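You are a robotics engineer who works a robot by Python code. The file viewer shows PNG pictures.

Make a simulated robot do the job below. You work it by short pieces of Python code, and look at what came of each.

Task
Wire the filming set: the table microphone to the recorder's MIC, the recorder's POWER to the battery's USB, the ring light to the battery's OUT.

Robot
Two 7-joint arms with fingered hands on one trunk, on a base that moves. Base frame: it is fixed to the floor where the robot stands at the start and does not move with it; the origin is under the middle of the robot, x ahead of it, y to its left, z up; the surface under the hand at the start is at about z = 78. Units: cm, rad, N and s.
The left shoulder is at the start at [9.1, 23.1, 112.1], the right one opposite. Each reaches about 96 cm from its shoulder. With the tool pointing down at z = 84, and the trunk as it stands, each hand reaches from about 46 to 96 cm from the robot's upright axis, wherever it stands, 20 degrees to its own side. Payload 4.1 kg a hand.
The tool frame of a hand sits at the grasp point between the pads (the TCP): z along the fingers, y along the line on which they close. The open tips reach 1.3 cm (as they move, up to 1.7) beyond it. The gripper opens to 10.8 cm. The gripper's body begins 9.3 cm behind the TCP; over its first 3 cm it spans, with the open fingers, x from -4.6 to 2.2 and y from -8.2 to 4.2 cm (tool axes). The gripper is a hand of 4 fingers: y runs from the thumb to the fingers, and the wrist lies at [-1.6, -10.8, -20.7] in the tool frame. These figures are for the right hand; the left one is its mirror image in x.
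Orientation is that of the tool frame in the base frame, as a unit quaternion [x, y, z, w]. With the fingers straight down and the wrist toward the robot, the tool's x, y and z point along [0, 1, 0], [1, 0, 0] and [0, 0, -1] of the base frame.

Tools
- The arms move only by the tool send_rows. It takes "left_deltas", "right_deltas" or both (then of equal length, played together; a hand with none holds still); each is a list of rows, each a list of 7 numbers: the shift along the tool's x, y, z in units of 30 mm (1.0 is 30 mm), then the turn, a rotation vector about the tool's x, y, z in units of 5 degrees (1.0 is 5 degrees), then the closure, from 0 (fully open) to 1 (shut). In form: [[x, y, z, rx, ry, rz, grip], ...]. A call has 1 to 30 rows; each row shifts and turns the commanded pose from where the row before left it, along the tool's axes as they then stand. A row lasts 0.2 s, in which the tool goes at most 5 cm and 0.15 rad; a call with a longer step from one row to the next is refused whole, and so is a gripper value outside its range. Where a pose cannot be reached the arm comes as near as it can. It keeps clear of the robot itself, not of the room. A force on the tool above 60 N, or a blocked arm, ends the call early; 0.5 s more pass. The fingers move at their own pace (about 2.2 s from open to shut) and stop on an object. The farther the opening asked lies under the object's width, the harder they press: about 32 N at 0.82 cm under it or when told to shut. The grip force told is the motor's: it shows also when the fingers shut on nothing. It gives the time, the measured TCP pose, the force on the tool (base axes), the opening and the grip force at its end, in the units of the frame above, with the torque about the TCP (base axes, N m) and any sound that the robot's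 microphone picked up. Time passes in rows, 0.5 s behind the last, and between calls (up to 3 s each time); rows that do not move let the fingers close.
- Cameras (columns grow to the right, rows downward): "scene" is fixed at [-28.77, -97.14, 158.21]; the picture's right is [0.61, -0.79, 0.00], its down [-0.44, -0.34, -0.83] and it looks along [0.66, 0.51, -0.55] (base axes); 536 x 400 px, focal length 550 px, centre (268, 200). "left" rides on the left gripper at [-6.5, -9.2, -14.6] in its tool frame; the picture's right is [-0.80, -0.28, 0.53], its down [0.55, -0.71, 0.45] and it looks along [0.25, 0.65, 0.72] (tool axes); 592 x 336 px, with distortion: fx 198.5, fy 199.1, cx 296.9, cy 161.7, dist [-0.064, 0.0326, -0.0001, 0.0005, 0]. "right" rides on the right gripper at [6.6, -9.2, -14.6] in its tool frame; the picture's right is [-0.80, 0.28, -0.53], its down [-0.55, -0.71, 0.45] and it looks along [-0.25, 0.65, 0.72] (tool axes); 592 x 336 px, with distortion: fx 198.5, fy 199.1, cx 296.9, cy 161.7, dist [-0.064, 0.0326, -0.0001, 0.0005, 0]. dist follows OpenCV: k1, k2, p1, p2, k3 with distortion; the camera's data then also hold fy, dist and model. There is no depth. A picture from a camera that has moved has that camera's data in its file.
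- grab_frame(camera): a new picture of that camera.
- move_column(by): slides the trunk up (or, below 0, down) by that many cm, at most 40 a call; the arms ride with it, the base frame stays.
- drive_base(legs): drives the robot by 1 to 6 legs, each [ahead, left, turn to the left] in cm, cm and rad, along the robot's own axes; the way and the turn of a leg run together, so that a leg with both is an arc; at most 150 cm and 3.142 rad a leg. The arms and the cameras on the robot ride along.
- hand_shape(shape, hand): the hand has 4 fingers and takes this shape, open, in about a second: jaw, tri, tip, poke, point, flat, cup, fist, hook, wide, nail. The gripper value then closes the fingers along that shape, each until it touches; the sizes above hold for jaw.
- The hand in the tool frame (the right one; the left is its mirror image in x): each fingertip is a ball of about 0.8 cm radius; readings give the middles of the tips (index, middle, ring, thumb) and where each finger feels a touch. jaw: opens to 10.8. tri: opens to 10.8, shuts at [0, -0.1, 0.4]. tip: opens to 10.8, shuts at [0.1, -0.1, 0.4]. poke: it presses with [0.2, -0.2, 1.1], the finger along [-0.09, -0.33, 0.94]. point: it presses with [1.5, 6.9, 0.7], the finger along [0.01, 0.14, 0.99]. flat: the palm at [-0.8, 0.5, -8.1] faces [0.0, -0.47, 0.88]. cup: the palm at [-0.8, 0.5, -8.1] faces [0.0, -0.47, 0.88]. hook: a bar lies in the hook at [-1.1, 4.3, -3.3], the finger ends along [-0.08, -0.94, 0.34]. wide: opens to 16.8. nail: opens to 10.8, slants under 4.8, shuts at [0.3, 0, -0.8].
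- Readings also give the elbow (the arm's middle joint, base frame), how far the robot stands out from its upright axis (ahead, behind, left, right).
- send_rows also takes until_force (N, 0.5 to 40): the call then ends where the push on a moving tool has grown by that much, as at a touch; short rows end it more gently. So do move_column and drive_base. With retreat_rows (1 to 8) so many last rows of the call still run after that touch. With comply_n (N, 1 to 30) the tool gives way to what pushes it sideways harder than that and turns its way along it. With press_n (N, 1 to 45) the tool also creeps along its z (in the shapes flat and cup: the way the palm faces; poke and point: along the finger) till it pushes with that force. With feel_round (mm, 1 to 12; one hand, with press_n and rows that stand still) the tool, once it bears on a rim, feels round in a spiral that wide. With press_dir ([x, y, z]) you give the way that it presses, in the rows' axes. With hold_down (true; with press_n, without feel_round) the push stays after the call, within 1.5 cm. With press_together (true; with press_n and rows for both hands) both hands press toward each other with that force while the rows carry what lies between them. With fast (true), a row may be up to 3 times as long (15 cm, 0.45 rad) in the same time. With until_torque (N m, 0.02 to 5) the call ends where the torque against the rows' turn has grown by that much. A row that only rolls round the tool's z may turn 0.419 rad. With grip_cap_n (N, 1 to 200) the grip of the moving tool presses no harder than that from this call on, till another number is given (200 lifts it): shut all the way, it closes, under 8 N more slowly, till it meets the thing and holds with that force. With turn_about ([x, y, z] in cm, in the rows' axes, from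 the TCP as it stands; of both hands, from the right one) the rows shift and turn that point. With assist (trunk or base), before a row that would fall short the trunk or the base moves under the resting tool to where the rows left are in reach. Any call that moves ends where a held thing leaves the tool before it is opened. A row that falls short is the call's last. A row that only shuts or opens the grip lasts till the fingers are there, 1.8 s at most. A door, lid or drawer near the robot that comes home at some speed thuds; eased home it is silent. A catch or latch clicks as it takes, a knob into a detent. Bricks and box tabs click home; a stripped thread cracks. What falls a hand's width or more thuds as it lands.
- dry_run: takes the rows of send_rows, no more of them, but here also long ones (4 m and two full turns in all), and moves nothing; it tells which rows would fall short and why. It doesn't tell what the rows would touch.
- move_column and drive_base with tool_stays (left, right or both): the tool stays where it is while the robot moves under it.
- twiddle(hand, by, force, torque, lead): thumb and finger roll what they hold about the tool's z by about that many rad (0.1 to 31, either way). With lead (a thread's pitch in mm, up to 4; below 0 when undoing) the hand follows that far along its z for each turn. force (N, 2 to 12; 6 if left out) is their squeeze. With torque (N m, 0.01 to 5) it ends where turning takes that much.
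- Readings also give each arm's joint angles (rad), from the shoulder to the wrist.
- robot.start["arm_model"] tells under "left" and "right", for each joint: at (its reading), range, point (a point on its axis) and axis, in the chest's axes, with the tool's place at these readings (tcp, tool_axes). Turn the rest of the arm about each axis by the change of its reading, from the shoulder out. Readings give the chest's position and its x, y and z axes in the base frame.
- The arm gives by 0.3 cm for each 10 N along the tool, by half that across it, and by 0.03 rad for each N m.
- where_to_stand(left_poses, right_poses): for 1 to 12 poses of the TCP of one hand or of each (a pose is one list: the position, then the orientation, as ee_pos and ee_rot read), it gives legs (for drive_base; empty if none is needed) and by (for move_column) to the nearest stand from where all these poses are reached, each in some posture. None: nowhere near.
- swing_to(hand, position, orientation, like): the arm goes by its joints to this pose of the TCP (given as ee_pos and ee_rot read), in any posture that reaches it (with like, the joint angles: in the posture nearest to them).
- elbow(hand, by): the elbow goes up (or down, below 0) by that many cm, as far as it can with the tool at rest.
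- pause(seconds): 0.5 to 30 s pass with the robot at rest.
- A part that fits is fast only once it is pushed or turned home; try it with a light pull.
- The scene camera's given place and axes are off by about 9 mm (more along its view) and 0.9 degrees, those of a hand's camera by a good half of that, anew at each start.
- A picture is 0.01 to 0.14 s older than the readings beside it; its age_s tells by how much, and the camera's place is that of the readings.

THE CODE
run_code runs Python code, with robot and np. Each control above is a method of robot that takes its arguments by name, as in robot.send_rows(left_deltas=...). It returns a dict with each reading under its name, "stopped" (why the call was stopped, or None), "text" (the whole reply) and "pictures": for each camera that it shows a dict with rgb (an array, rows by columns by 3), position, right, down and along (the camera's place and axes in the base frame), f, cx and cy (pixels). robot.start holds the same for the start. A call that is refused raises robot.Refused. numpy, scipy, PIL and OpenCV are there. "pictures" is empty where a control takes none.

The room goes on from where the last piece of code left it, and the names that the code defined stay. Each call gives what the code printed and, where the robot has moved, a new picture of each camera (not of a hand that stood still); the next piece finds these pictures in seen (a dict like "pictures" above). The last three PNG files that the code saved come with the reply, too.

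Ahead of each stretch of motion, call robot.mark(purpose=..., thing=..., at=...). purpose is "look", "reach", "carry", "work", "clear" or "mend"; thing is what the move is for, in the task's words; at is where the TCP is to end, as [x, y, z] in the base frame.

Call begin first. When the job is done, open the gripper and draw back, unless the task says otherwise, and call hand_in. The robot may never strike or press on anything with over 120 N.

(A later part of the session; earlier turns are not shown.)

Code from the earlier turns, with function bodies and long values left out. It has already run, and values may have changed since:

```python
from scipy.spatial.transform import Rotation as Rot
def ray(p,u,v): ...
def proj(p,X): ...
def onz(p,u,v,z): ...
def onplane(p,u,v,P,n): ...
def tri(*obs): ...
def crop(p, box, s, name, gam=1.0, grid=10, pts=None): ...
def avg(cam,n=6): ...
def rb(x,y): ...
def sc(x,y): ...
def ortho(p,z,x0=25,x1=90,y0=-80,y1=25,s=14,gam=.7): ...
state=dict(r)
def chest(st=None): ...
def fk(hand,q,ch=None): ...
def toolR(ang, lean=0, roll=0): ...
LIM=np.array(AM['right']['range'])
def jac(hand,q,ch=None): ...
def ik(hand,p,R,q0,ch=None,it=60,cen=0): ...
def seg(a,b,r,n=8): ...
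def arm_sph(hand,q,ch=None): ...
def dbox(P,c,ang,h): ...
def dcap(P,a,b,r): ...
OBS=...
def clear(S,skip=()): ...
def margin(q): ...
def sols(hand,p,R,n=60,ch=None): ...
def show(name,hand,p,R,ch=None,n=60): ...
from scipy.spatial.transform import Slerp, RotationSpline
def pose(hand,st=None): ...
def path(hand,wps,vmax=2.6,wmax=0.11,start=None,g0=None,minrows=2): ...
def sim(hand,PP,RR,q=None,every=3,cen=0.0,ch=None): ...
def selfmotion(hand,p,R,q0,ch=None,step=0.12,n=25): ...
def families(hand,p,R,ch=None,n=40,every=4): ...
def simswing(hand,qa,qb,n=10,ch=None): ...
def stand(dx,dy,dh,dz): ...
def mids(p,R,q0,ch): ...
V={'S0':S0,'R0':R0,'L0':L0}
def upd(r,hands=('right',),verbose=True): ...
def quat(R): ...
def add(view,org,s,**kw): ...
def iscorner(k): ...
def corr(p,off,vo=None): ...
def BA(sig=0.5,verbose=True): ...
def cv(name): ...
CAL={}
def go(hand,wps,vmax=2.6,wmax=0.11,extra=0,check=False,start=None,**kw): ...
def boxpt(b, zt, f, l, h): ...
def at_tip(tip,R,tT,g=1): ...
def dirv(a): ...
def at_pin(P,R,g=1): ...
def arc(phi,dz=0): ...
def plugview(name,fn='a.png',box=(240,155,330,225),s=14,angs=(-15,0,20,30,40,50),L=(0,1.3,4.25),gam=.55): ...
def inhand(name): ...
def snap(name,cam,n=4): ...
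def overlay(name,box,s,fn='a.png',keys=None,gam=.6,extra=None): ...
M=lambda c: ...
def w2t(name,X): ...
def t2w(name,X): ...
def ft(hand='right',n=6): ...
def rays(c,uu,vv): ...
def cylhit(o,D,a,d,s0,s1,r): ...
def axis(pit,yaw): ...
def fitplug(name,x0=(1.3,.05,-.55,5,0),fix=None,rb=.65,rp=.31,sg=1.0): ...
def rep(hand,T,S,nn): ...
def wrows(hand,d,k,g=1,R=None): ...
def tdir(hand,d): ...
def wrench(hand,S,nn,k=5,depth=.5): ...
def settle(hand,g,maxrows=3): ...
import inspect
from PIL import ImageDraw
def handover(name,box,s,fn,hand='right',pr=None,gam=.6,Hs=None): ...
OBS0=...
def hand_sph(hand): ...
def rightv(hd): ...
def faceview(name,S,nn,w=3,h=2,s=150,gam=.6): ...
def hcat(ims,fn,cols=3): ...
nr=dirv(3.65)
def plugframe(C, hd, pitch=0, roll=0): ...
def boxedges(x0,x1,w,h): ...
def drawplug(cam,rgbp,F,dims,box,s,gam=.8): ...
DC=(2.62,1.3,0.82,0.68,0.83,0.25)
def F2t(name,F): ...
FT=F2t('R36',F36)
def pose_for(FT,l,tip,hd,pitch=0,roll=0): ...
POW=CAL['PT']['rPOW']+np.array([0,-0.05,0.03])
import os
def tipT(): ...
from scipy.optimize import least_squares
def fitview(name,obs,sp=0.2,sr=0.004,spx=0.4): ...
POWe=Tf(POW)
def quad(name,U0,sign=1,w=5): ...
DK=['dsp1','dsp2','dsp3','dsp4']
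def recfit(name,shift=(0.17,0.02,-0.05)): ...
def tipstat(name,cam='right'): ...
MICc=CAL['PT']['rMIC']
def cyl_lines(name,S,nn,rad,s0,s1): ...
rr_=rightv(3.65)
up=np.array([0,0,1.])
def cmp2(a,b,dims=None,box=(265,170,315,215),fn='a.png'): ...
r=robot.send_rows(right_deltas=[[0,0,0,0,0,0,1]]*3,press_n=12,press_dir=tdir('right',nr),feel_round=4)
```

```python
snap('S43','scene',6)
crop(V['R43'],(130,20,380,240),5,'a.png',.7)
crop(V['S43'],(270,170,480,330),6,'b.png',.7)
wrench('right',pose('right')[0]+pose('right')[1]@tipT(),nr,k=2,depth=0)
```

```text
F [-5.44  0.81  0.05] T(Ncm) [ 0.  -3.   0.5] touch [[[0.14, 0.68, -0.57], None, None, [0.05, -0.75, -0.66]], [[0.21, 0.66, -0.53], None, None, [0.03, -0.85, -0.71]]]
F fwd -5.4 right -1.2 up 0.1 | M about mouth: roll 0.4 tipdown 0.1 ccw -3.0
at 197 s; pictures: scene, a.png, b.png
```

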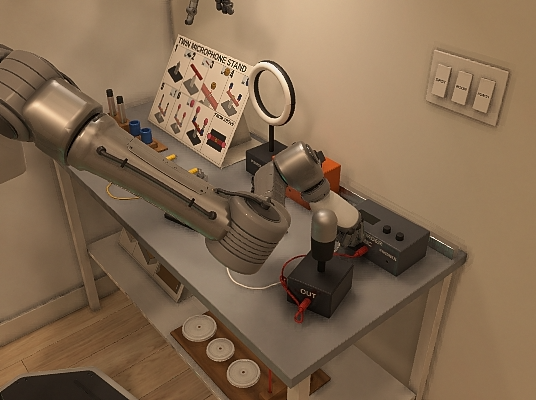

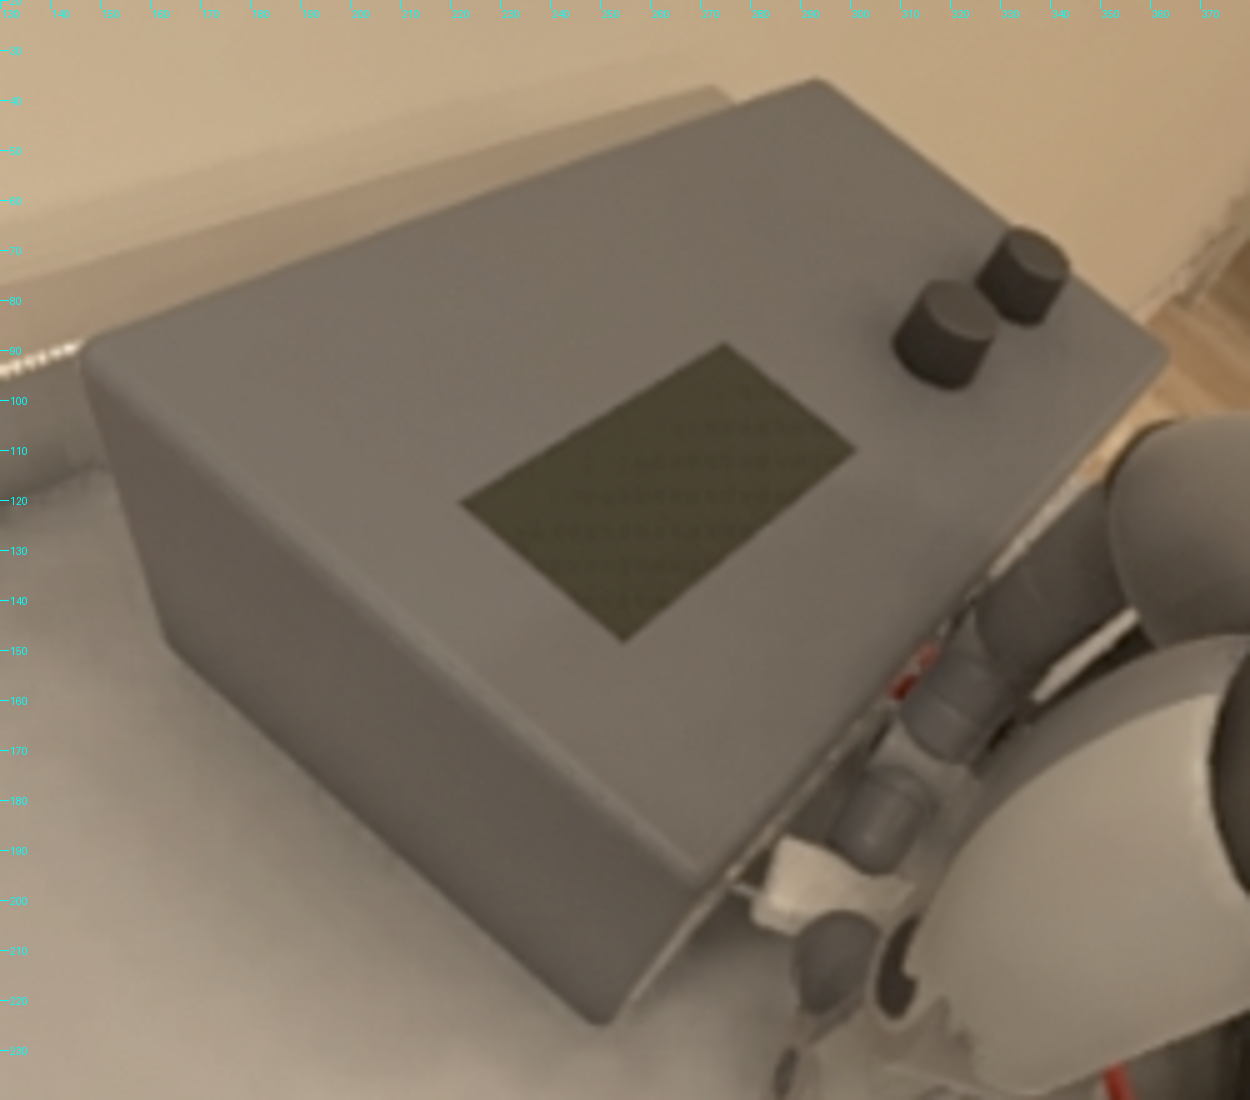

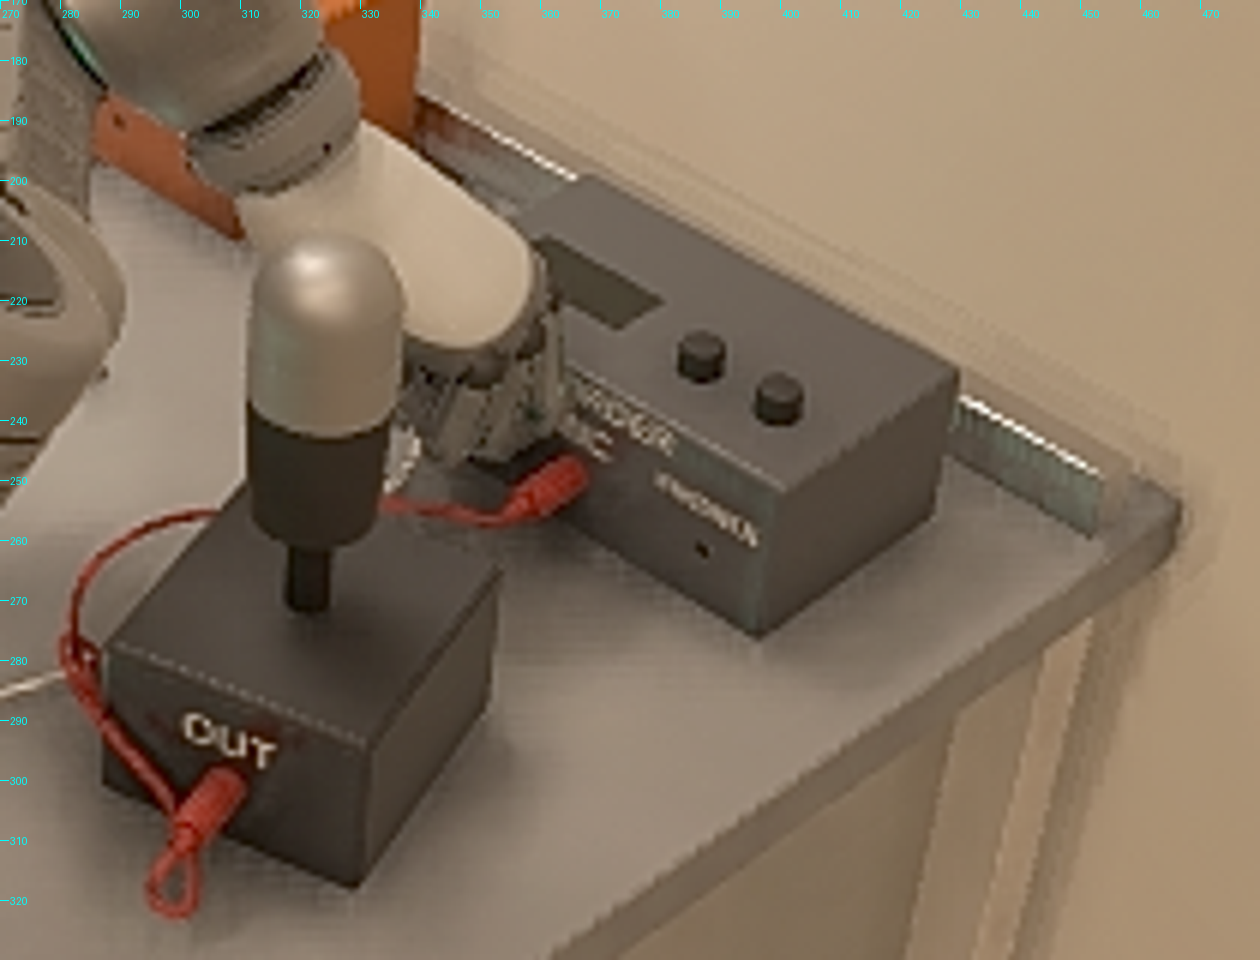

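```python
RC0=np.mean([CAL['PT'][k] for k in('rFTL','rFTR','rBTL','rBTR')],0)
def recpose(name,U0=None,x0=None):
    c=cv(name); X=np.array([CAL['PT'][k] for k in DK]); 
    def T(x,X):
        X=np.array(X,float); Y=(X-RC0)@Rot.from_euler('Z',x[3]).as_matrix().T+RC0+x[:3]
        return (Y-c['position'])@Rot.from_rotvec([x[4],x[5],0]).as_matrix().T+c['position']
    if U0 is None: U0=proj(c,T(x0,X))
    U=quad(name,U0)
    s=least_squares(lambda x:np.r_[(proj(c,T(x,X))-U).ravel()/.3,x[2]/.15,x[4:]/.003],np.zeros(6) if x0 is None else x0)
    print('recorder shift',s.x[:3],'turn %.1f'%np.degrees(s.x[3]),'res %.2f'%np.abs(proj(c,T(s.x,X))-U).max())
    return s.x,(lambda X:T(s.x,X))
XR,Tf=recpose('R43',[(254.6,148.6),(301.6,110),(274.8,88.4),(221.6,120.2)])
for k in('rPOW','rMIC','rFTL','rFTR','rBTL','rBTR'): print(k,Tf(CAL['PT'][k]),np.linalg.norm(Tf(CAL['PT'][k])-CAL['PT'][k]).round(2))
nr2=dirv(3.65+np.degrees(XR[3]))
d=t2w('R43',tipT())-Tf(POW); print('tip vs slot',d@nr2,d@np.array([nr2[1],-nr2[0],0]),d[2])
ks=['rFTR','rBTR','rFBR','rBBR','rBTL','rPHO','dsp2','dsp3']
crop(V['S43'],(330,190,450,290),10,'a.png',.7,pts=proj(cv('S43'),Tf([CAL['PT'][k] for k in ks])))
ortho(cv('R43'),78.1,55,90,-75,-35,25,0.7).save('b.png')
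print([ (x,OBS['wall'](np.array([[x,-50,90.]]))) for x in (75,80,85)])
```

```text
recorder shift [ 2.81 -0.18 -0.05] turn -14.9 res 0.16
rPOW [ 62.17 -50.59  80.86] 4.58
rMIC [ 61.02 -56.39  80.95] 3.16
rFTL [ 62.84 -47.81  85.3 ] 5.28
rFTR [ 59.43 -65.07  85.28] 1.49
rBTL [ 73.26 -49.87  85.3 ] 5.27
rBTR [ 69.85 -67.13  85.28] 1.47
tip vs slot 0.34637660169293927 0.015271683064122884 0.19511593782826253
[(75, array([3.94])), (80, array([-0.94])), (85, array([-5.81]))]
at 197 s; pictures: a.png, b.png
```

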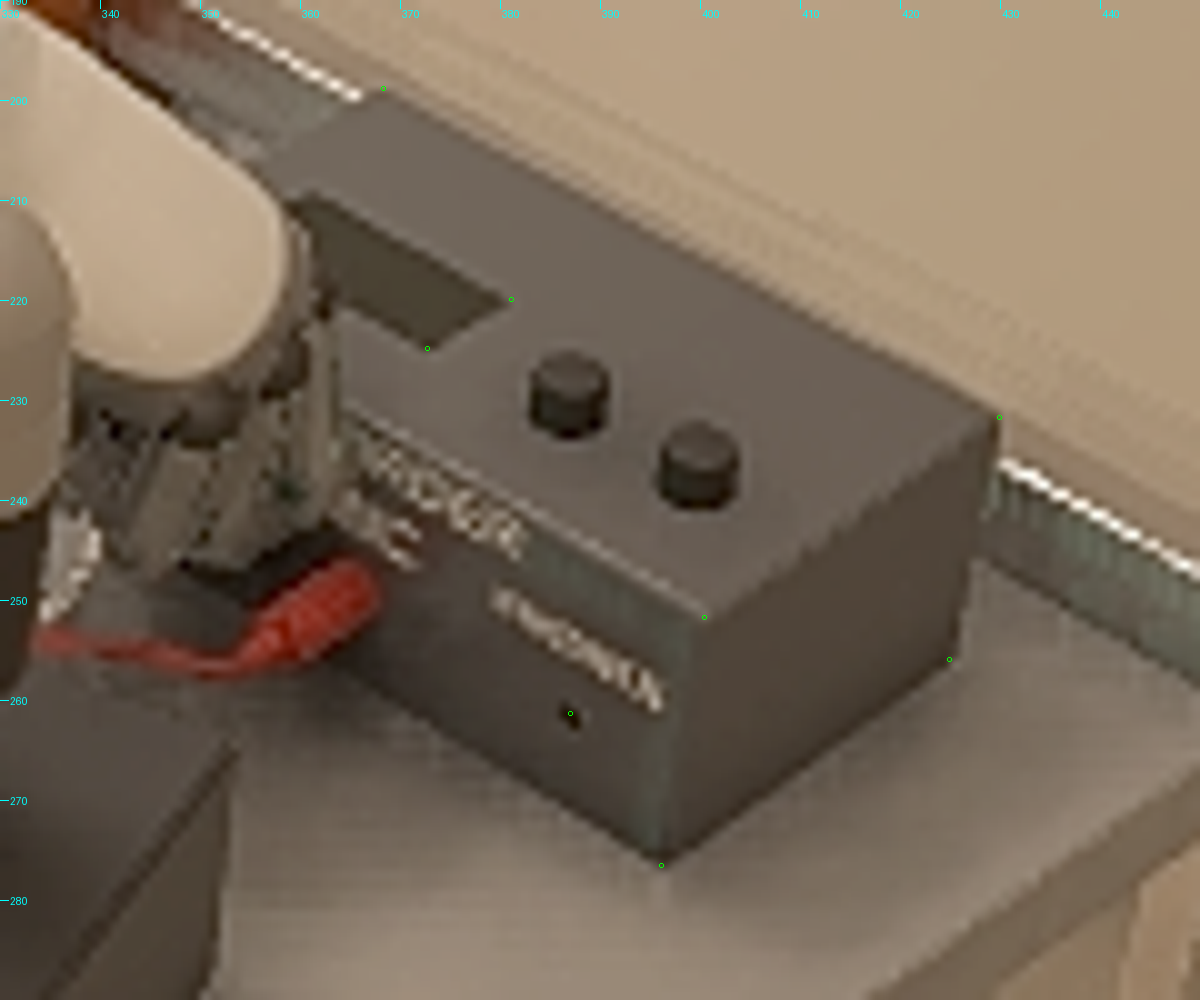

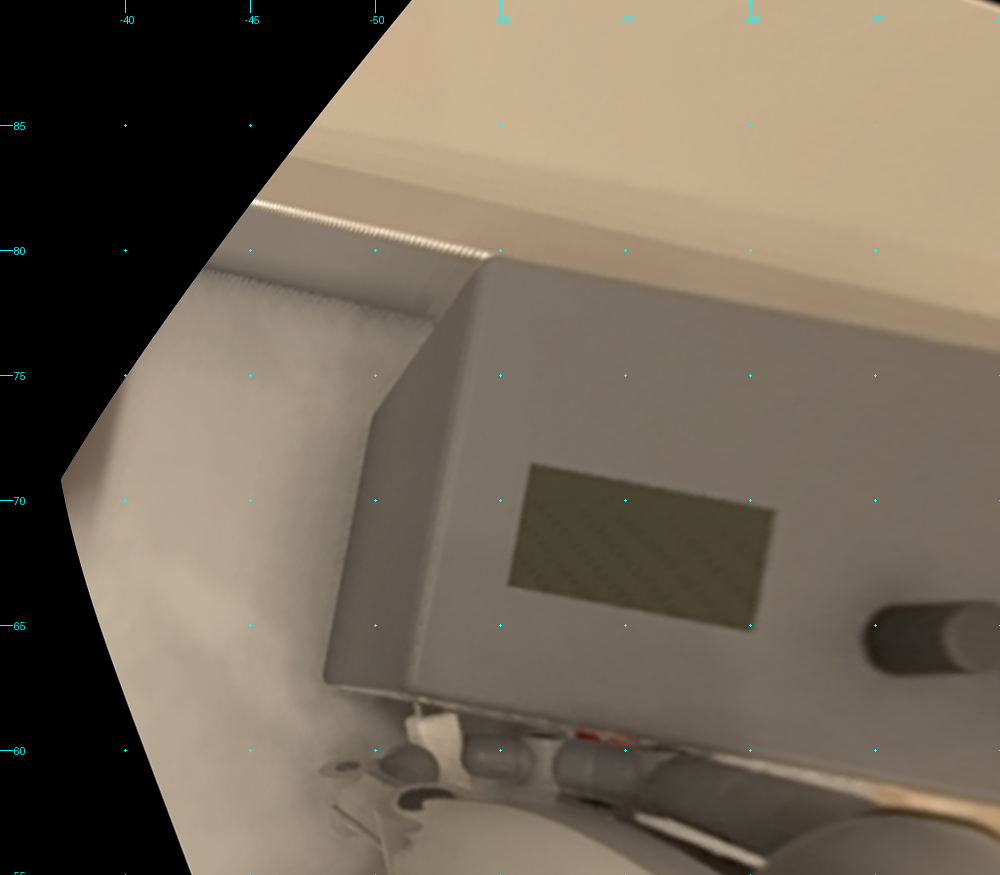

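```python
snap('R44','right',8)
hcat([crop(V['R38'],(268,176,318,216),12,'b.png',.6),crop(V['R44'],(268,176,318,216),12,'b.png',.6)],'a.png',2)
c=cv('S43')
print('table corners',onz(c,291,381,78.05),onz(c,466,254,78.05),onz(c,215,316,78.05),onz(c,60,165,78.05))
crop(V['S0'],(0,150,340,400),4,'b.png',.6,grid=20)
print(robot.start['text'])
```

```text
table corners [ 23.3  -62.65  78.05] [ 76.66 -74.22  78.05] [ 26.89 -41.41  78.05] [44.51 35.17 78.05]
time: 0.0
left_ee_pos: [64.56, -9.22, 106.23]
left_ee_rot: [0.707, 0.707, 0.0, -0.001]
left_contact_force: [-0.1, -1.3, 0.0]
left_torque: [-0.02, 0.0, -0.01]
left_width: 10.76
left_finger_force: 0.1
left_shape: jaw
left_fingertips: [[-0.84, 6.12, 0.37], [1.0, 6.25, 0.43], [2.71, 6.27, 0.04], [0.71, -6.13, 0.27]]
left_joint angles: [1.902, 0.529, -1.311, 1.346, -1.817, 1.457, -1.901]
left_elbow: [44.5, 24.87, 126.17]
right_ee_pos: [43.85, -50.5, 106.67]
right_ee_rot: [0.707, 0.707, 0.0, -0.001]
right_contact_force: [-0.9, 0.0, 0.2]
right_torque: [0.01, 0.0, -0.03]
right_width: 10.78
right_finger_force: 0.0
right_shape: jaw
right_fingertips: [[0.92, 6.11, 0.35], [-0.93, 6.17, 0.41], [-2.84, 6.15, 0.01], [-0.76, -6.09, 0.18]]
right_joint angles: [0.363, 2.566, -0.846, 2.033, -0.349, 0.459, 2.569]
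right_elbow: [1.56, -46.77, 139.59]
trunk travel left (down, up): [-60.0, 34.0]
robot x, y, heading: [-0.06, -0.35, 0.001]
stands out: [72.7, 28.9, 31.8, 63.2]
chest position: [0.39, -0.25, 109.26]
chest axes: [[1.0, 0.0, -0.0032], [0.0, 1.0, 0.0019], [0.0032, -0.0019, 1.0]]
at 197 s; pictures: a.png, b.png
```

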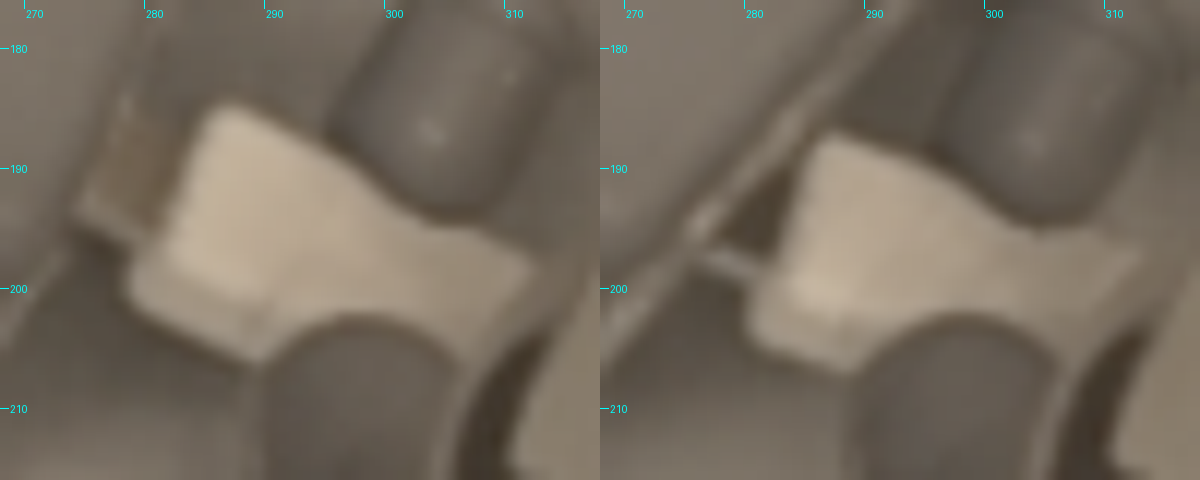

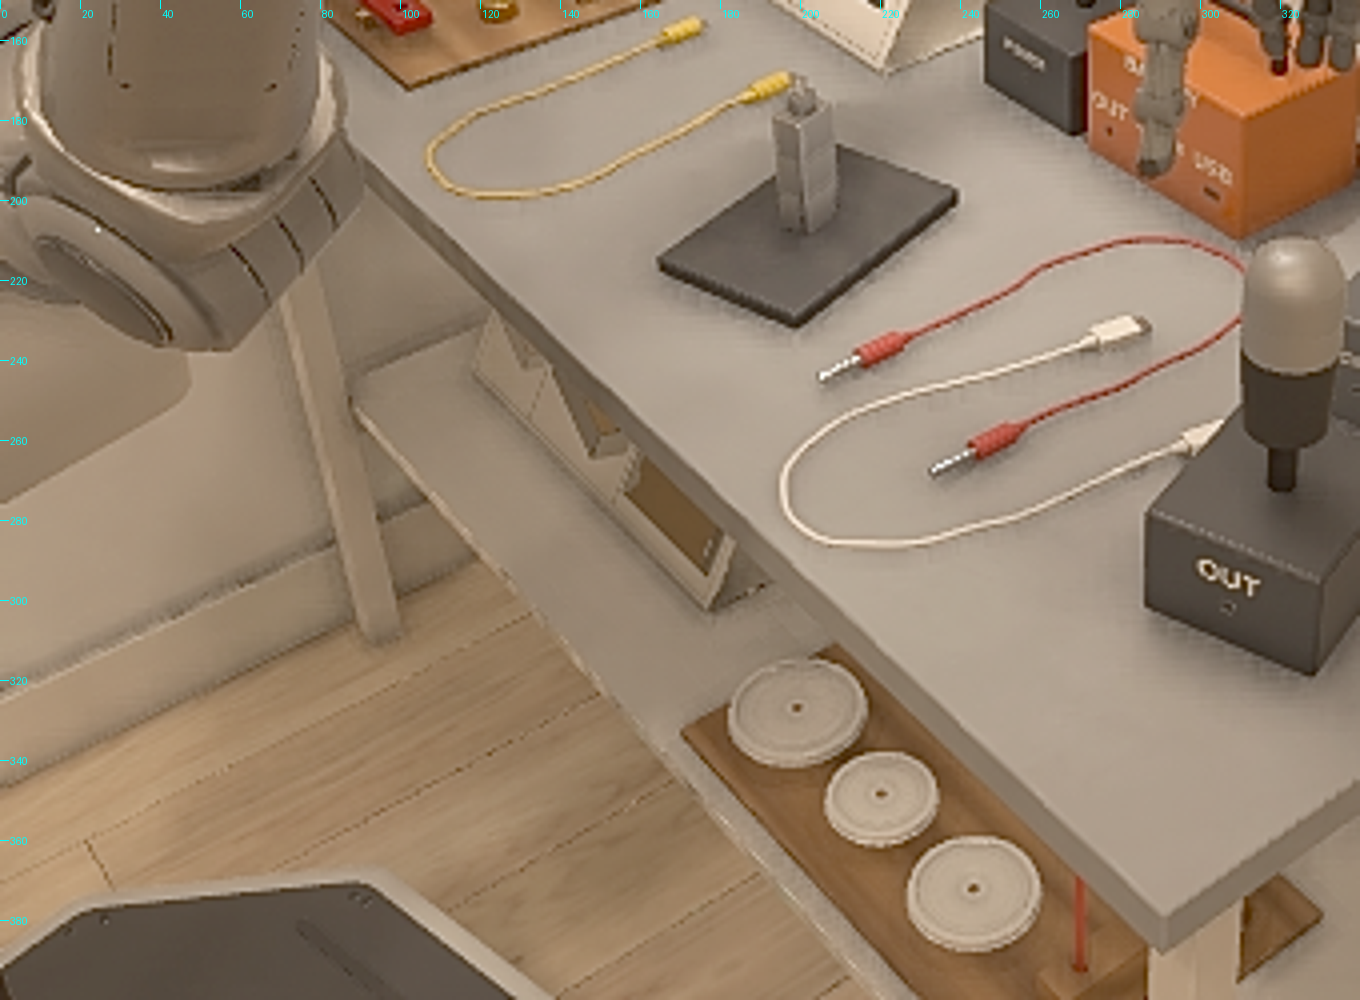

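```python
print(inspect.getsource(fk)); print(LIM); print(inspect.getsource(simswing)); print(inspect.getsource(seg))
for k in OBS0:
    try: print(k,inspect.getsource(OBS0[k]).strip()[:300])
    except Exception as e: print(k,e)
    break
c=cv('S0')
for z in(20,25,30,35): print(z,onz(c,92,369,z),onz(c,23,377,z),onz(c,130,400,z))
print(onz(c,94,308,0),onz(c,100,308,0))
for k in ['bFTL','bFTR','bBTL','bBTR','lFTL','lFTR','lBTL']: print(k,CAL['PT'][k])
```

```text
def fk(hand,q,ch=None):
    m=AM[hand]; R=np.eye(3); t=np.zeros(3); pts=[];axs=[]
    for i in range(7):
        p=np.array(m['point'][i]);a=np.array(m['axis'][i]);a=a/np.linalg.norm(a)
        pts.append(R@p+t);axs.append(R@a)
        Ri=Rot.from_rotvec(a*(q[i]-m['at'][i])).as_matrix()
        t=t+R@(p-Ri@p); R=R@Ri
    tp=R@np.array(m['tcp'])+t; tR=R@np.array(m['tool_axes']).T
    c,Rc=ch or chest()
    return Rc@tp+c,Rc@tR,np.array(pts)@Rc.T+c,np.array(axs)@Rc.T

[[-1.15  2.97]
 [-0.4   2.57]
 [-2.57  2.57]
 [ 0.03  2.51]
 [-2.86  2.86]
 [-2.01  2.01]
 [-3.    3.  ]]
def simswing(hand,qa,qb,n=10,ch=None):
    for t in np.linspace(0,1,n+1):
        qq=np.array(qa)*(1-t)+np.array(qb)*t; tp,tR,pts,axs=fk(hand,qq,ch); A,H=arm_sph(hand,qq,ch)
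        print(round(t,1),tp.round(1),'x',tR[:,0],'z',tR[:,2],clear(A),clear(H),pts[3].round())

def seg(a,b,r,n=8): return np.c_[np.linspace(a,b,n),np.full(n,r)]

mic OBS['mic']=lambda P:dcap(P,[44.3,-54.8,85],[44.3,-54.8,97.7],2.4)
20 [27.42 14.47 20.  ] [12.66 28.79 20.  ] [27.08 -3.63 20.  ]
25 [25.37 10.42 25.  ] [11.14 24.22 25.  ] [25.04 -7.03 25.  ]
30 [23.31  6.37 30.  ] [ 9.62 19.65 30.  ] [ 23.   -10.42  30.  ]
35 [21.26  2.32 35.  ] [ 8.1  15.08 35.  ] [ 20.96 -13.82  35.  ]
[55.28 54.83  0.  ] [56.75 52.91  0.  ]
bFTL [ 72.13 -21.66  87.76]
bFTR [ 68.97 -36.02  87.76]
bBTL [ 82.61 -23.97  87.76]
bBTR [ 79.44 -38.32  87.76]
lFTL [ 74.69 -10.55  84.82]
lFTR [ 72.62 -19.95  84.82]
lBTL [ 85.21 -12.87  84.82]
at 197 s; pictures: none, as the robot has not moved
```

```python
import itertools,time
def recT(x): return lambda X:(np.array(X,float)-RC0)@Rot.from_euler('Z',x[3]).as_matrix().T+RC0+np.r_[x[:2],0]
def setrec(x):
    Ri=Rot.from_euler('Z',-x[3]).as_matrix(); t=np.r_[x[:2],0].copy()
    OBS['rec']=lambda P:OBS0['rec']((P-RC0-t)@Ri.T+RC0)
setrec(XR)
c0,Rc0=chest(); b0=np.array([-0.06,-0.35,0])
ed=np.array([-0.212,-0.977,0]); fw=np.array([0.977,-0.212,0])
def mkch(s,th,dz,f=0):
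    Rz=Rot.from_euler('Z',th).as_matrix(); return b0+s*ed+f*fw+Rz@(c0-b0)+[0,0,dz],Rz@Rc0
def ikpath(hand,pa,Ra,pb,Rb,q,cha=None,chb=None,n=8):
    sl=Slerp([0,1],Rot.from_matrix([Ra,Rb]))
    for t in np.linspace(0,1,n+1)[1:]:
        ch=cha(t) if callable(cha) else cha
        q,e=ik(hand,pa+(pb-pa)*t,sl(t).as_matrix(),q,ch,it=25)
    return q,e
def dist(A,B): return float((np.linalg.norm(A[:,None,:3]-B[None,:,:3],axis=2)-A[:,None,3]-B[None,:,3]).min())
def margin(q): return float(np.minimum(q-LIM[:,0],LIM[:,1]-q).min())
pR,RR_=pose('right'); qR=np.array(state['right_joint angles']); pL,RL=pose('left'); qL=np.array(state['left_joint angles'])
pR1=np.array([56.6,-51.7,80.5]); RR1=toolR(-3,11,3.5)
def leftR(psi,pitch,side=0):
    # tool y (thumb->fingers) at heading psi; pitch>0: fingers point outward along that heading
    y=dirv(psi); z=np.array([0,0,-1.]); x=np.cross(y,z)
    return np.stack([x,y,z],1)@Rot.from_euler('XY',[-pitch,side],degrees=True).as_matrix()
def behind(x,lat=2.6,gap=0.85,z=83.8):
    return recT(x)(np.r_[(CAL['PT']['rBTL']+lat*rightv(3.65)+gap*nr)[:2],z])
XE=XR*0.2
print(behind(XR),behind(XE))
t0=time.time(); res=[]
for s,th,dz in itertools.product((15,22,30),(0,-0.2,-0.4),(0,-7,-14)):
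    q1,e1=ikpath('right',pR,RR_,pR1,RR1,qR,lambda t:mkch(s*t,th*t,dz*t)); ch=mkch(s,th,dz)
    AR,HR=arm_sph('right',q1,ch); SR=np.vstack([AR,HR[:-2]]); cr=clear(AR)
    pLn=ch[0]+ch[1]@Rc0.T@(pL-c0); RLn=ch[1]@Rc0.T@RL
    best=None
    for psi,pt in itertools.product((-40,-60,-80),(0,15)):
        R=leftR(psi,pt); q2,e2=ikpath('left',pLn,RLn,behind(XR),R,qL,ch,n=4); q3,e3=ik('left',behind(XE),R,q2,ch)
        if max(e2,e3)>.1: continue
        AL,HL=arm_sph('left',q3,ch); d=dist(np.vstack([AL,HL[:-2]]),SR); A2,_=arm_sph('left',q2,ch)
        o=(round(d,1),psi,pt,round(margin(q2),2),round(q2[3],2),clear(np.vstack([AL,A2])))
        if best is None or o>best: best=o
    print(s,th,dz,'R',q1,round(e1,1),cr,'| L',best)
print(time.time()-t0)
```

```text
[ 73.58 -52.6   83.8 ] [ 70.18 -51.07  83.8 ]
15 0 0 R [ 0.49  0.74 -0.85  1.72  0.35 -1.85  2.48] 0.0 ('mic', 1.7) | L None
15 0 -7 R [ 0.54  0.8  -0.78  1.87  0.44 -2.    2.47] 0.0 ('mic', 0.8) | L None
15 0 -14 R [ 0.8   1.04 -1.02  2.02  0.79 -1.97  2.71] 0.0 ('mic', -1.2) | L None
15 -0.2 0 R [ 0.67  0.53 -0.97  1.54  0.32 -1.82  2.4 ] 0.0 ('mic', 2.8) | L None
15 -0.2 -7 R [ 0.73  0.58 -0.92  1.68  0.39 -1.96  2.38] 0.0 ('mic', 1.9) | L None
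15 -0.2 -14 R [ 0.99  0.78 -1.16  1.85  0.76 -1.95  2.63] 0.0 ('mic', -0.4) | L None
15 -0.4 0 R [ 0.82  0.3  -1.08  1.32  0.31 -1.74  2.33] 0.0 ('mic', 4.1) | L (-2.2, -40, 15, 0.18, np.float64(0.26), ('bathandle', 8.7))
15 -0.4 -7 R [ 0.88  0.35 -1.03  1.47  0.37 -1.89  2.31] 0.0 ('mic', 3.2) | L (-2.2, -40, 15, 0.54, np.float64(0.59), ('bat', 8.8))
15 -0.4 -14 R [ 1.04  0.46 -1.11  1.62  0.6  -1.96  2.43] 0.0 ('mic', 1.5) | L (-2.1, -40, 15, 0.57, np.float64(0.75), ('bat', 8.8))
22 0 0 R [ 0.57  0.61 -0.89  1.67  0.33 -1.93  2.53] 0.0 ('mic', 0.7) | L None
22 0 -7 R [ 0.82  0.84 -1.15  1.87  0.71 -1.94  2.79] 0.0 ('mic', -1.6) | L None
22 0 -14 R [ 1.02  0.95 -1.25  1.99  0.93 -1.94  2.89] 0.0 ('mic', -2.3) | L None
22 -0.2 0 R [ 0.73  0.4  -1.01  1.47  0.31 -1.87  2.45] 0.0 ('mic', 1.9) | L None
22 -0.2 -7 R [ 0.89  0.53 -1.13  1.66  0.56 -1.96  2.6 ] 0.0 ('mic', -0.2) | L (-2.1, -40, 15, 0.02, np.float64(0.37), ('bathandle', 8.1))
22 -0.2 -14 R [ 1.08  0.65 -1.23  1.79  0.82 -1.99  2.73] 0.0 ('mic', -1.6) | L (-2.1, -40, 15, 0.22, np.float64(0.58), ('bat', 8.8))
22 -0.4 0 R [ 0.86  0.17 -1.12  1.24  0.31 -1.77  2.39] 0.0 ('mic', 3.3) | L (-2.1, -40, 15, 0.62, np.float64(0.65), ('wall', 8.8))
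22 -0.4 -7 R [ 0.92  0.22 -1.06  1.39  0.36 -1.93  2.37] 0.0 ('mic', 2.3) | L (7.1, -80, 15, 0.18, np.float64(0.34), ('wall', 3.6))
22 -0.4 -14 R [ 1.17  0.37 -1.26  1.57  0.75 -1.95  2.59] 0.0 ('mic', -0.0) | L (2.4, -40, 0, 0.15, np.float64(0.64), ('wall', 4.8))
30 0 0 R [ 0.65  0.45 -0.94  1.56  0.32 -1.98  2.58] 0.0 ('mic', -0.2) | L None
30 0 -7 R [ 0.92  0.67 -1.21  1.77  0.76 -1.99  2.88] 0.0 ('mic', -2.6) | L None
30 0 -14 R [ 1.13  0.78 -1.32  1.9   1.01 -1.98  2.99] 0.0 ('mic', -3.0) | L None
30 -0.2 0 R [ 0.8   0.24 -1.05  1.34  0.31 -1.9   2.51] 0.0 ('mic', 1.1) | L None
30 -0.2 -7 R [ 0.96  0.37 -1.18  1.54  0.59 -2.    2.67] 0.0 ('mic', -1.1) | L (-2.1, -40, 15, 0.19, np.float64(0.67), ('bathandle', 8.7))
30 -0.2 -14 R [ 1.23  0.51 -1.36  1.69  0.96 -1.95  2.87] 0.0 ('mic', -2.2) | L (-2.2, -40, 15, 0.27, np.float64(0.82), ('bat', 8.8))
30 -0.4 0 R [ 0.92 -0.   -1.15  1.08  0.32 -1.78  2.44] 0.0 ('mic', 2.7) | L (7.4, -80, 15, 0.01, np.float64(0.06), ('wall', 3.5))
30 -0.4 -7 R [ 0.98  0.05 -1.1   1.25  0.37 -1.94  2.43] 0.0 ('mic', 1.6) | L (7.7, -80, 15, 0.24, np.float64(0.59), ('wall', 3.0))
30 -0.4 -14 R [ 1.23  0.2  -1.29  1.44  0.78 -1.96  2.65] 0.0 ('mic', -0.7) | L (7.3, -80, 15, 0.2, np.float64(0.75), ('wall', 3.3))
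20.101207733154297
at 197 s; pictures: none, as the robot has not moved
```

```python
t0=time.time()
for s,th,dz in itertools.product((0,7,14),(-0.55,-0.7,-0.85),(-7,-14)):
    f=3
    q1,e1=ikpath('right',pR,RR_,pR1,RR1,qR,lambda t:mkch(s*t,th*t,dz*t,f*t)); ch=mkch(s,th,dz,f)
    AR,HR=arm_sph('right',q1,ch); SR=np.vstack([AR,HR[:-2]]); cr=clear(AR)
    pLn=ch[0]+ch[1]@Rc0.T@(pL-c0); RLn=ch[1]@Rc0.T@RL
    out=[]
    for psi,pt in itertools.product((-55,-70,-85),(10,25)):
        R=leftR(psi,pt); q2,e2=ikpath('left',pLn,RLn,behind(XR),R,qL,ch,n=4); q3,e3=ik('left',behind(XE),R,q2,ch)
        if max(e2,e3)>.1: continue
        AL,HL=arm_sph('left',q3,ch); d=dist(np.vstack([AL,HL[:-2]]),SR); A2,_=arm_sph('left',q2,ch)
        out.append((round(d,1),psi,pt,round(margin(q2),2),round(float(q2[3]),2),clear(np.vstack([AL,A2]))))
    print(s,th,dz,'R',q1,round(e1,1),cr,'| L',sorted(out)[::-1][:2])
print(time.time()-t0)
```

```text
0 -0.55 -7 R [ 0.87  0.46 -1.03  1.48  0.39 -1.72  2.14] 0.0 ('mic', 5.9) | L [(7.4, -70, 25, 0.07, 0.29, ('bathandle', 3.0)), (2.0, -55, 25, 0.45, 0.49, ('bat', 4.8))]
0 -0.55 -14 R [ 0.94  0.51 -0.97  1.59  0.46 -1.85  2.12] 0.0 ('mic', 5.3) | L [(1.9, -55, 25, 0.64, 0.7, ('bat', 4.8))]
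0 -0.7 -7 R [ 0.98  0.28 -1.1   1.3   0.39 -1.64  2.09] 0.0 ('mic', 5.9) | L [(10.6, -85, 25, 0.22, 0.42, ('bathandle', 1.8)), (7.1, -70, 25, 0.29, 0.67, ('ring', 1.7))]
0 -0.7 -14 R [ 1.05  0.32 -1.05  1.41  0.46 -1.77  2.07] 0.0 ('mic', 5.9) | L [(10.6, -85, 25, 0.02, 0.61, ('bathandle', 1.8)), (2.8, -55, 10, 0.25, 0.71, ('ring', 3.2))]
0 -0.85 -7 R [ 1.08  0.08 -1.17  1.08  0.41 -1.54  2.03] 0.0 ('mic', 5.9) | L [(10.6, -85, 25, 0.07, 0.71, ('wall', 0.8)), (6.8, -70, 25, 0.57, 0.96, ('ring', 1.0))]
0 -0.85 -14 R [ 1.15  0.13 -1.11  1.22  0.47 -1.67  2.01] 0.0 ('mic', 5.9) | L [(10.6, -85, 25, 0.15, 0.87, ('wall', 1.1)), (6.7, -70, 25, 0.55, 1.05, ('ring', -0.3))]
7 -0.55 -7 R [ 0.89  0.35 -1.06  1.48  0.36 -1.8   2.21] 0.0 ('mic', 4.7) | L [(10.6, -85, 25, 0.21, 0.38, ('bathandle', 1.8)), (7.9, -70, 25, 0.22, 0.67, ('bathandle', 3.0))]
7 -0.55 -14 R [ 0.97  0.39 -1.01  1.59  0.44 -1.94  2.2 ] 0.0 ('mic', 3.9) | L [(10.6, -85, 25, 0.24, 0.62, ('bathandle', 1.8)), (2.8, -55, 10, 0.15, 0.74, ('ring', 3.8))]
7 -0.7 -7 R [ 0.99  0.17 -1.13  1.3   0.37 -1.72  2.16] 0.0 ('mic', 5.8) | L [(10.6, -85, 25, 0.15, 0.71, ('wall', 0.9)), (9.1, -85, 10, 0.07, 0.65, ('wall', 2.1))]
7 -0.7 -14 R [ 1.06  0.21 -1.07  1.42  0.44 -1.85  2.15] 0.0 ('mic', 5.0) | L [(10.6, -85, 25, 0.15, 0.86, ('wall', 1.2)), (7.5, -70, 25, 0.43, 1.04, ('ring', 1.5))]
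7 -0.85 -7 R [ 1.08 -0.02 -1.19  1.1   0.39 -1.62  2.11] 0.0 ('mic', 5.9) | L [(10.6, -85, 25, 0.3, 0.93, ('wall', 0.1)), (7.2, -70, 25, 0.38, 1.18, ('ring', 0.9))]
7 -0.85 -14 R [ 1.16  0.02 -1.13  1.23  0.45 -1.75  2.09] 0.0 ('mic', 5.9) | L [(10.6, -85, 25, 0.17, 1.05, ('wall', 0.3)), (7.1, -70, 25, 0.67, 1.25, ('ring', -0.0))]
14 -0.55 -7 R [ 0.92  0.23 -1.1   1.44  0.35 -1.87  2.28] 0.0 ('mic', 3.6) | L [(10.6, -85, 25, 0.13, 0.65, ('wall', 1.2)), (7.9, -70, 25, 0.4, 0.89, ('ring', 2.5))]
14 -0.55 -14 R [ 1.08  0.33 -1.17  1.59  0.59 -1.95  2.4 ] 0.0 ('mic', 1.9) | L [(10.6, -85, 25, 0.14, 0.81, ('wall', 1.4)), (7.9, -70, 25, 0.3, 1.01, ('ring', 2.4))]
14 -0.7 -7 R [ 1.01  0.05 -1.16  1.26  0.36 -1.78  2.23] 0.0 ('mic', 4.7) | L [(10.6, -85, 25, 0.23, 0.89, ('wall', 0.3)), (10.5, -85, 10, 0.06, 0.86, ('wall', 1.3))]
14 -0.7 -14 R [ 1.08  0.09 -1.1   1.38  0.43 -1.91  2.22] 0.0 ('mic', 3.9) | L [(10.6, -85, 25, 0.17, 1.02, ('wall', 0.5)), (9.6, -85, 10, 0.09, 0.99, ('wall', 2.0))]
14 -0.85 -7 R [ 1.09 -0.14 -1.22  1.06  0.39 -1.67  2.18] 0.0 ('mic', 5.9) | L [(10.6, -85, 25, 0.33, 1.07, ('wall', -0.3)), (10.6, -85, 10, 0.23, 1.09, ('wall', 1.2))]
14 -0.85 -14 R [ 1.17 -0.09 -1.16  1.19  0.44 -1.81  2.17] 0.0 ('mic', 5.2) | L [(10.6, -85, 25, 0.16, 1.18, ('wall', -0.1)), (7.6, -70, 25, 0.63, 1.38, ('ring', 0.4))]
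7.158682346343994
at 197 s; pictures: none, as the robot has not moved
```

```python
XR,Tf=recpose('R44',x0=XR); hd2=3.65+np.degrees(XR[3]); nr2=dirv(hd2); rr2=rightv(hd2); POW2=Tf(POW)
def rotF(F,yaw=0,pitch=0,roll=0,t=(0,0,0),piv=1.7):
    C,R=F; P=C-piv*R[:,0]; R2=R@Rot.from_euler('ZYX',[yaw,-pitch,roll],degrees=True).as_matrix(); return P+R@np.array(t)+piv*R2[:,0],R2
FT0=FT
FTg=rotF(FT0,yaw=8,t=(-0.05,0,0))
drawplug(inhand('R44'),V['R44'],FTg,DC,(268,176,318,216),16).save('b.png'); os.remove('tmp.png')
p1,R1=pose_for(FTg,DC[3],POW2-0.9*nr2,hd2)
p0,R0=pose('right')
wps=[(p0-0.45*nr2,R0,1),(p1,R1,1)]
go('right',wps,vmax=1.2,check=True)
robot.mark(purpose='mend',thing="USB-C plug, lined up anew with the recorder's POWER",at=list(map(float,p1)))
go('right',wps,vmax=1.2,wmax=0.08)
snap('R45','right',8); snap('S45','scene',6)
hcat([drawplug(inhand('R45'),V['R45'],FTg,DC,(268,176,318,216),12,.6),crop(V['R45'],(268,176,318,216),12,'tmp.png',.6)],'a.png',2); os.remove('tmp.png')
```

```text
recorder shift [ 2.81 -0.17 -0.04] turn -14.8 res 0.18
3 [ 59.2 -50.6  80.5] [ 0.42  0.94 -0.76  1.64  0.44 -1.62  2.35] 0.0 ('mic', 4.6) ('rec', 1.6) [ 23. -53. 106.]
6 [ 58.9 -50.1  80.3] [ 0.45  0.86 -0.72  1.58  0.46 -1.79  2.53] 0.0 ('mic', 5.1) ('rec', 1.9) [ 25. -50. 105.]
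7 [ 58.9 -50.   80.3] [ 0.45  0.85 -0.71  1.57  0.46 -1.8   2.54] 0.0 ('mic', 5.2) ('rec', 1.9) [ 25. -50. 105.]
t 199.8 stopped: None
right pos [ 59.07 -50.09  80.39] head -20.8 x [ 0.92 -0.35  0.19] z [ 0.2  -0.01 -0.98] F [0.3, 0.0, 0.1] T [-0.02, 0.01, 0.01] w 0.89 ff 10.7
   q [ 0.45  0.86 -0.71  1.59  0.46 -1.81  2.55] ('mic', 5.2) ('rec', 1.9) elbow [24.65, -50.26, 104.66] tips [0.25, 1.08, -0.79] [0.07, -1.4, -0.94]
   | right_touch: [[0.36, 0.52, -0.83], -, -, [0.06, -0.76, -0.79]]
   | right joints allow a turn about the tool's z of: [0.698, -6.283]
at 200 s; pictures: scene, right, b.png, a.png
```

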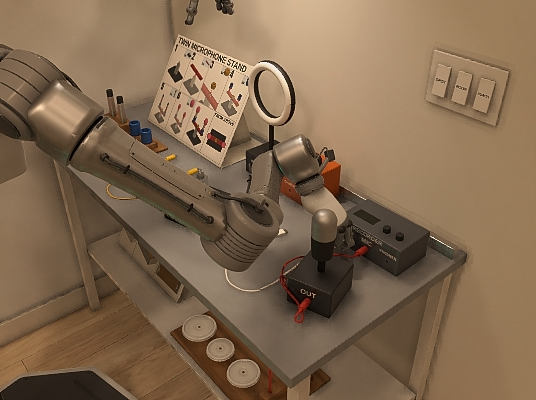

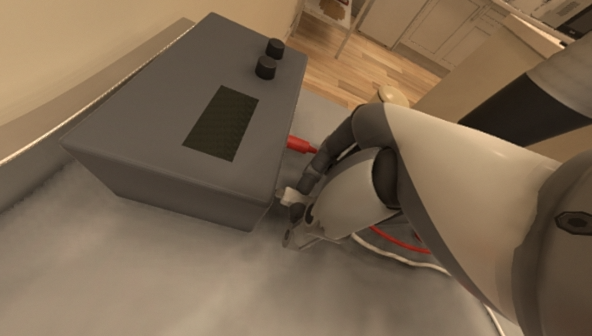

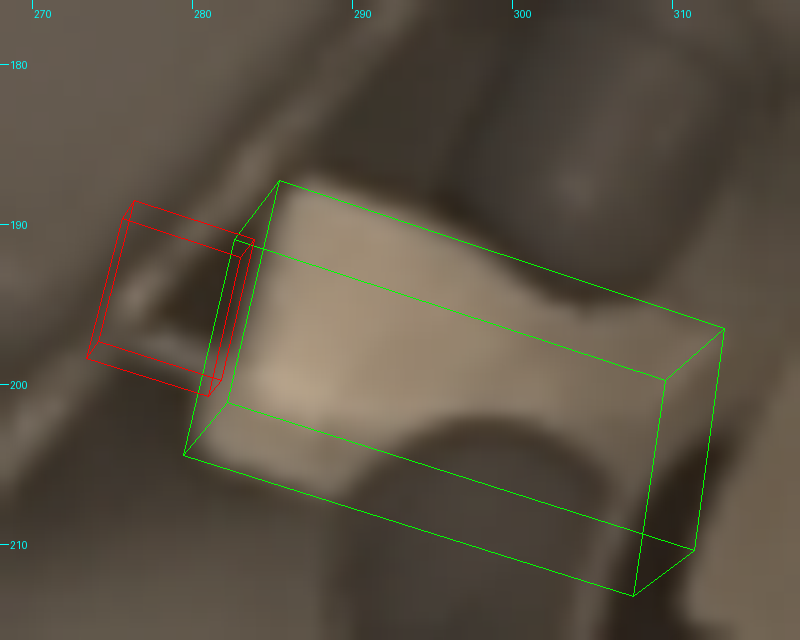

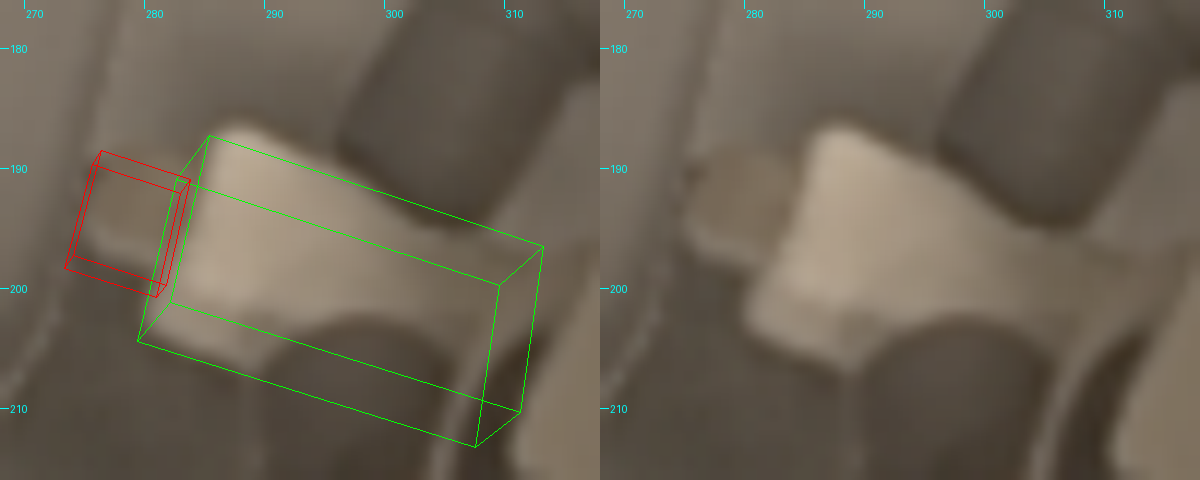

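```python
ci=inhand('R45')
def matchtip(F,l,uv,ci):
    T=F[0]+l*F[1][:,0]; o,d=ray(ci,*uv); T2=o+d*((T-o)@d); return F[0]+(T2-T),F[1]
FT=rotF(FT0,yaw=5.5,t=(-0.06,0.0,0))
print(proj(ci,(FT[0]+DC[3]*FT[1][:,0])[None]))
a=drawplug(ci,V['R45'],FT,DC,(268,176,318,216),12,.6)
FT=matchtip(FT,DC[3],(275.3,192.7),ci)
hcat([a,drawplug(ci,V['R45'],FT,DC,(268,176,318,216),12,.6)],'a.png',2)
XR,Tf=recpose('R45',x0=XR); hd2=3.65+np.degrees(XR[3]); nr2=dirv(hd2); rr2=rightv(hd2)
SL=POW+0.03*rightv(3.65)+[0,0,0.05]
def tipstat(name,take=True):
    global XR,Tf
    if take: snap(name,'right',4)
    XR,Tf=recpose(name,x0=XR); h=3.65+np.degrees(XR[3]); d=t2w(name,tipT())-Tf(SL); r_,u_=d@rightv(h),d[2]
    Rw=np.stack([t2w(name,FT[0]+FT[1][:,i])-t2w(name,FT[0]) for i in range(3)],1); y,p,ro=Rot.from_matrix(Rw).as_euler('ZYX',degrees=True)
    print(name,'tip fwd %.2f right %.2f up %.2f  P %.2f A %.2f | yaw %.1f noseup %.1f roll %.1f'%(d@dirv(h),r_,u_,.85*r_+.53*u_,.53*r_-.85*u_,y-h,-p,ro)); return d
d=tipstat('R45',False); print(tipT())
box=(275,125,325,165); s=16; im=crop(V['R45'],box,s,'b.png',.7); dr=ImageDraw.Draw(im)
for L in cyl_lines('R45',Tf(MICc+0.12*rightv(3.65)),nr2,0.62,0,2.5): dr.line([tuple(x) for x in (L-box[:2])*s],fill=(0,255,0))
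im.save('b.png'); os.remove('tmp.png')
```

```text
[[275.35 192.39]]
recorder shift [ 2.75 -0.18 -0.09] turn -14.9 res 0.10
recorder shift [ 2.75 -0.18 -0.09] turn -14.9 res 0.10
R45 tip fwd -0.80 right 0.15 up -0.09  P 0.08 A 0.15 | yaw -2.8 noseup 0.0 roll 0.0
[ 2.44 -0.34 -0.09]
at 200 s; pictures: a.png, b.png
```

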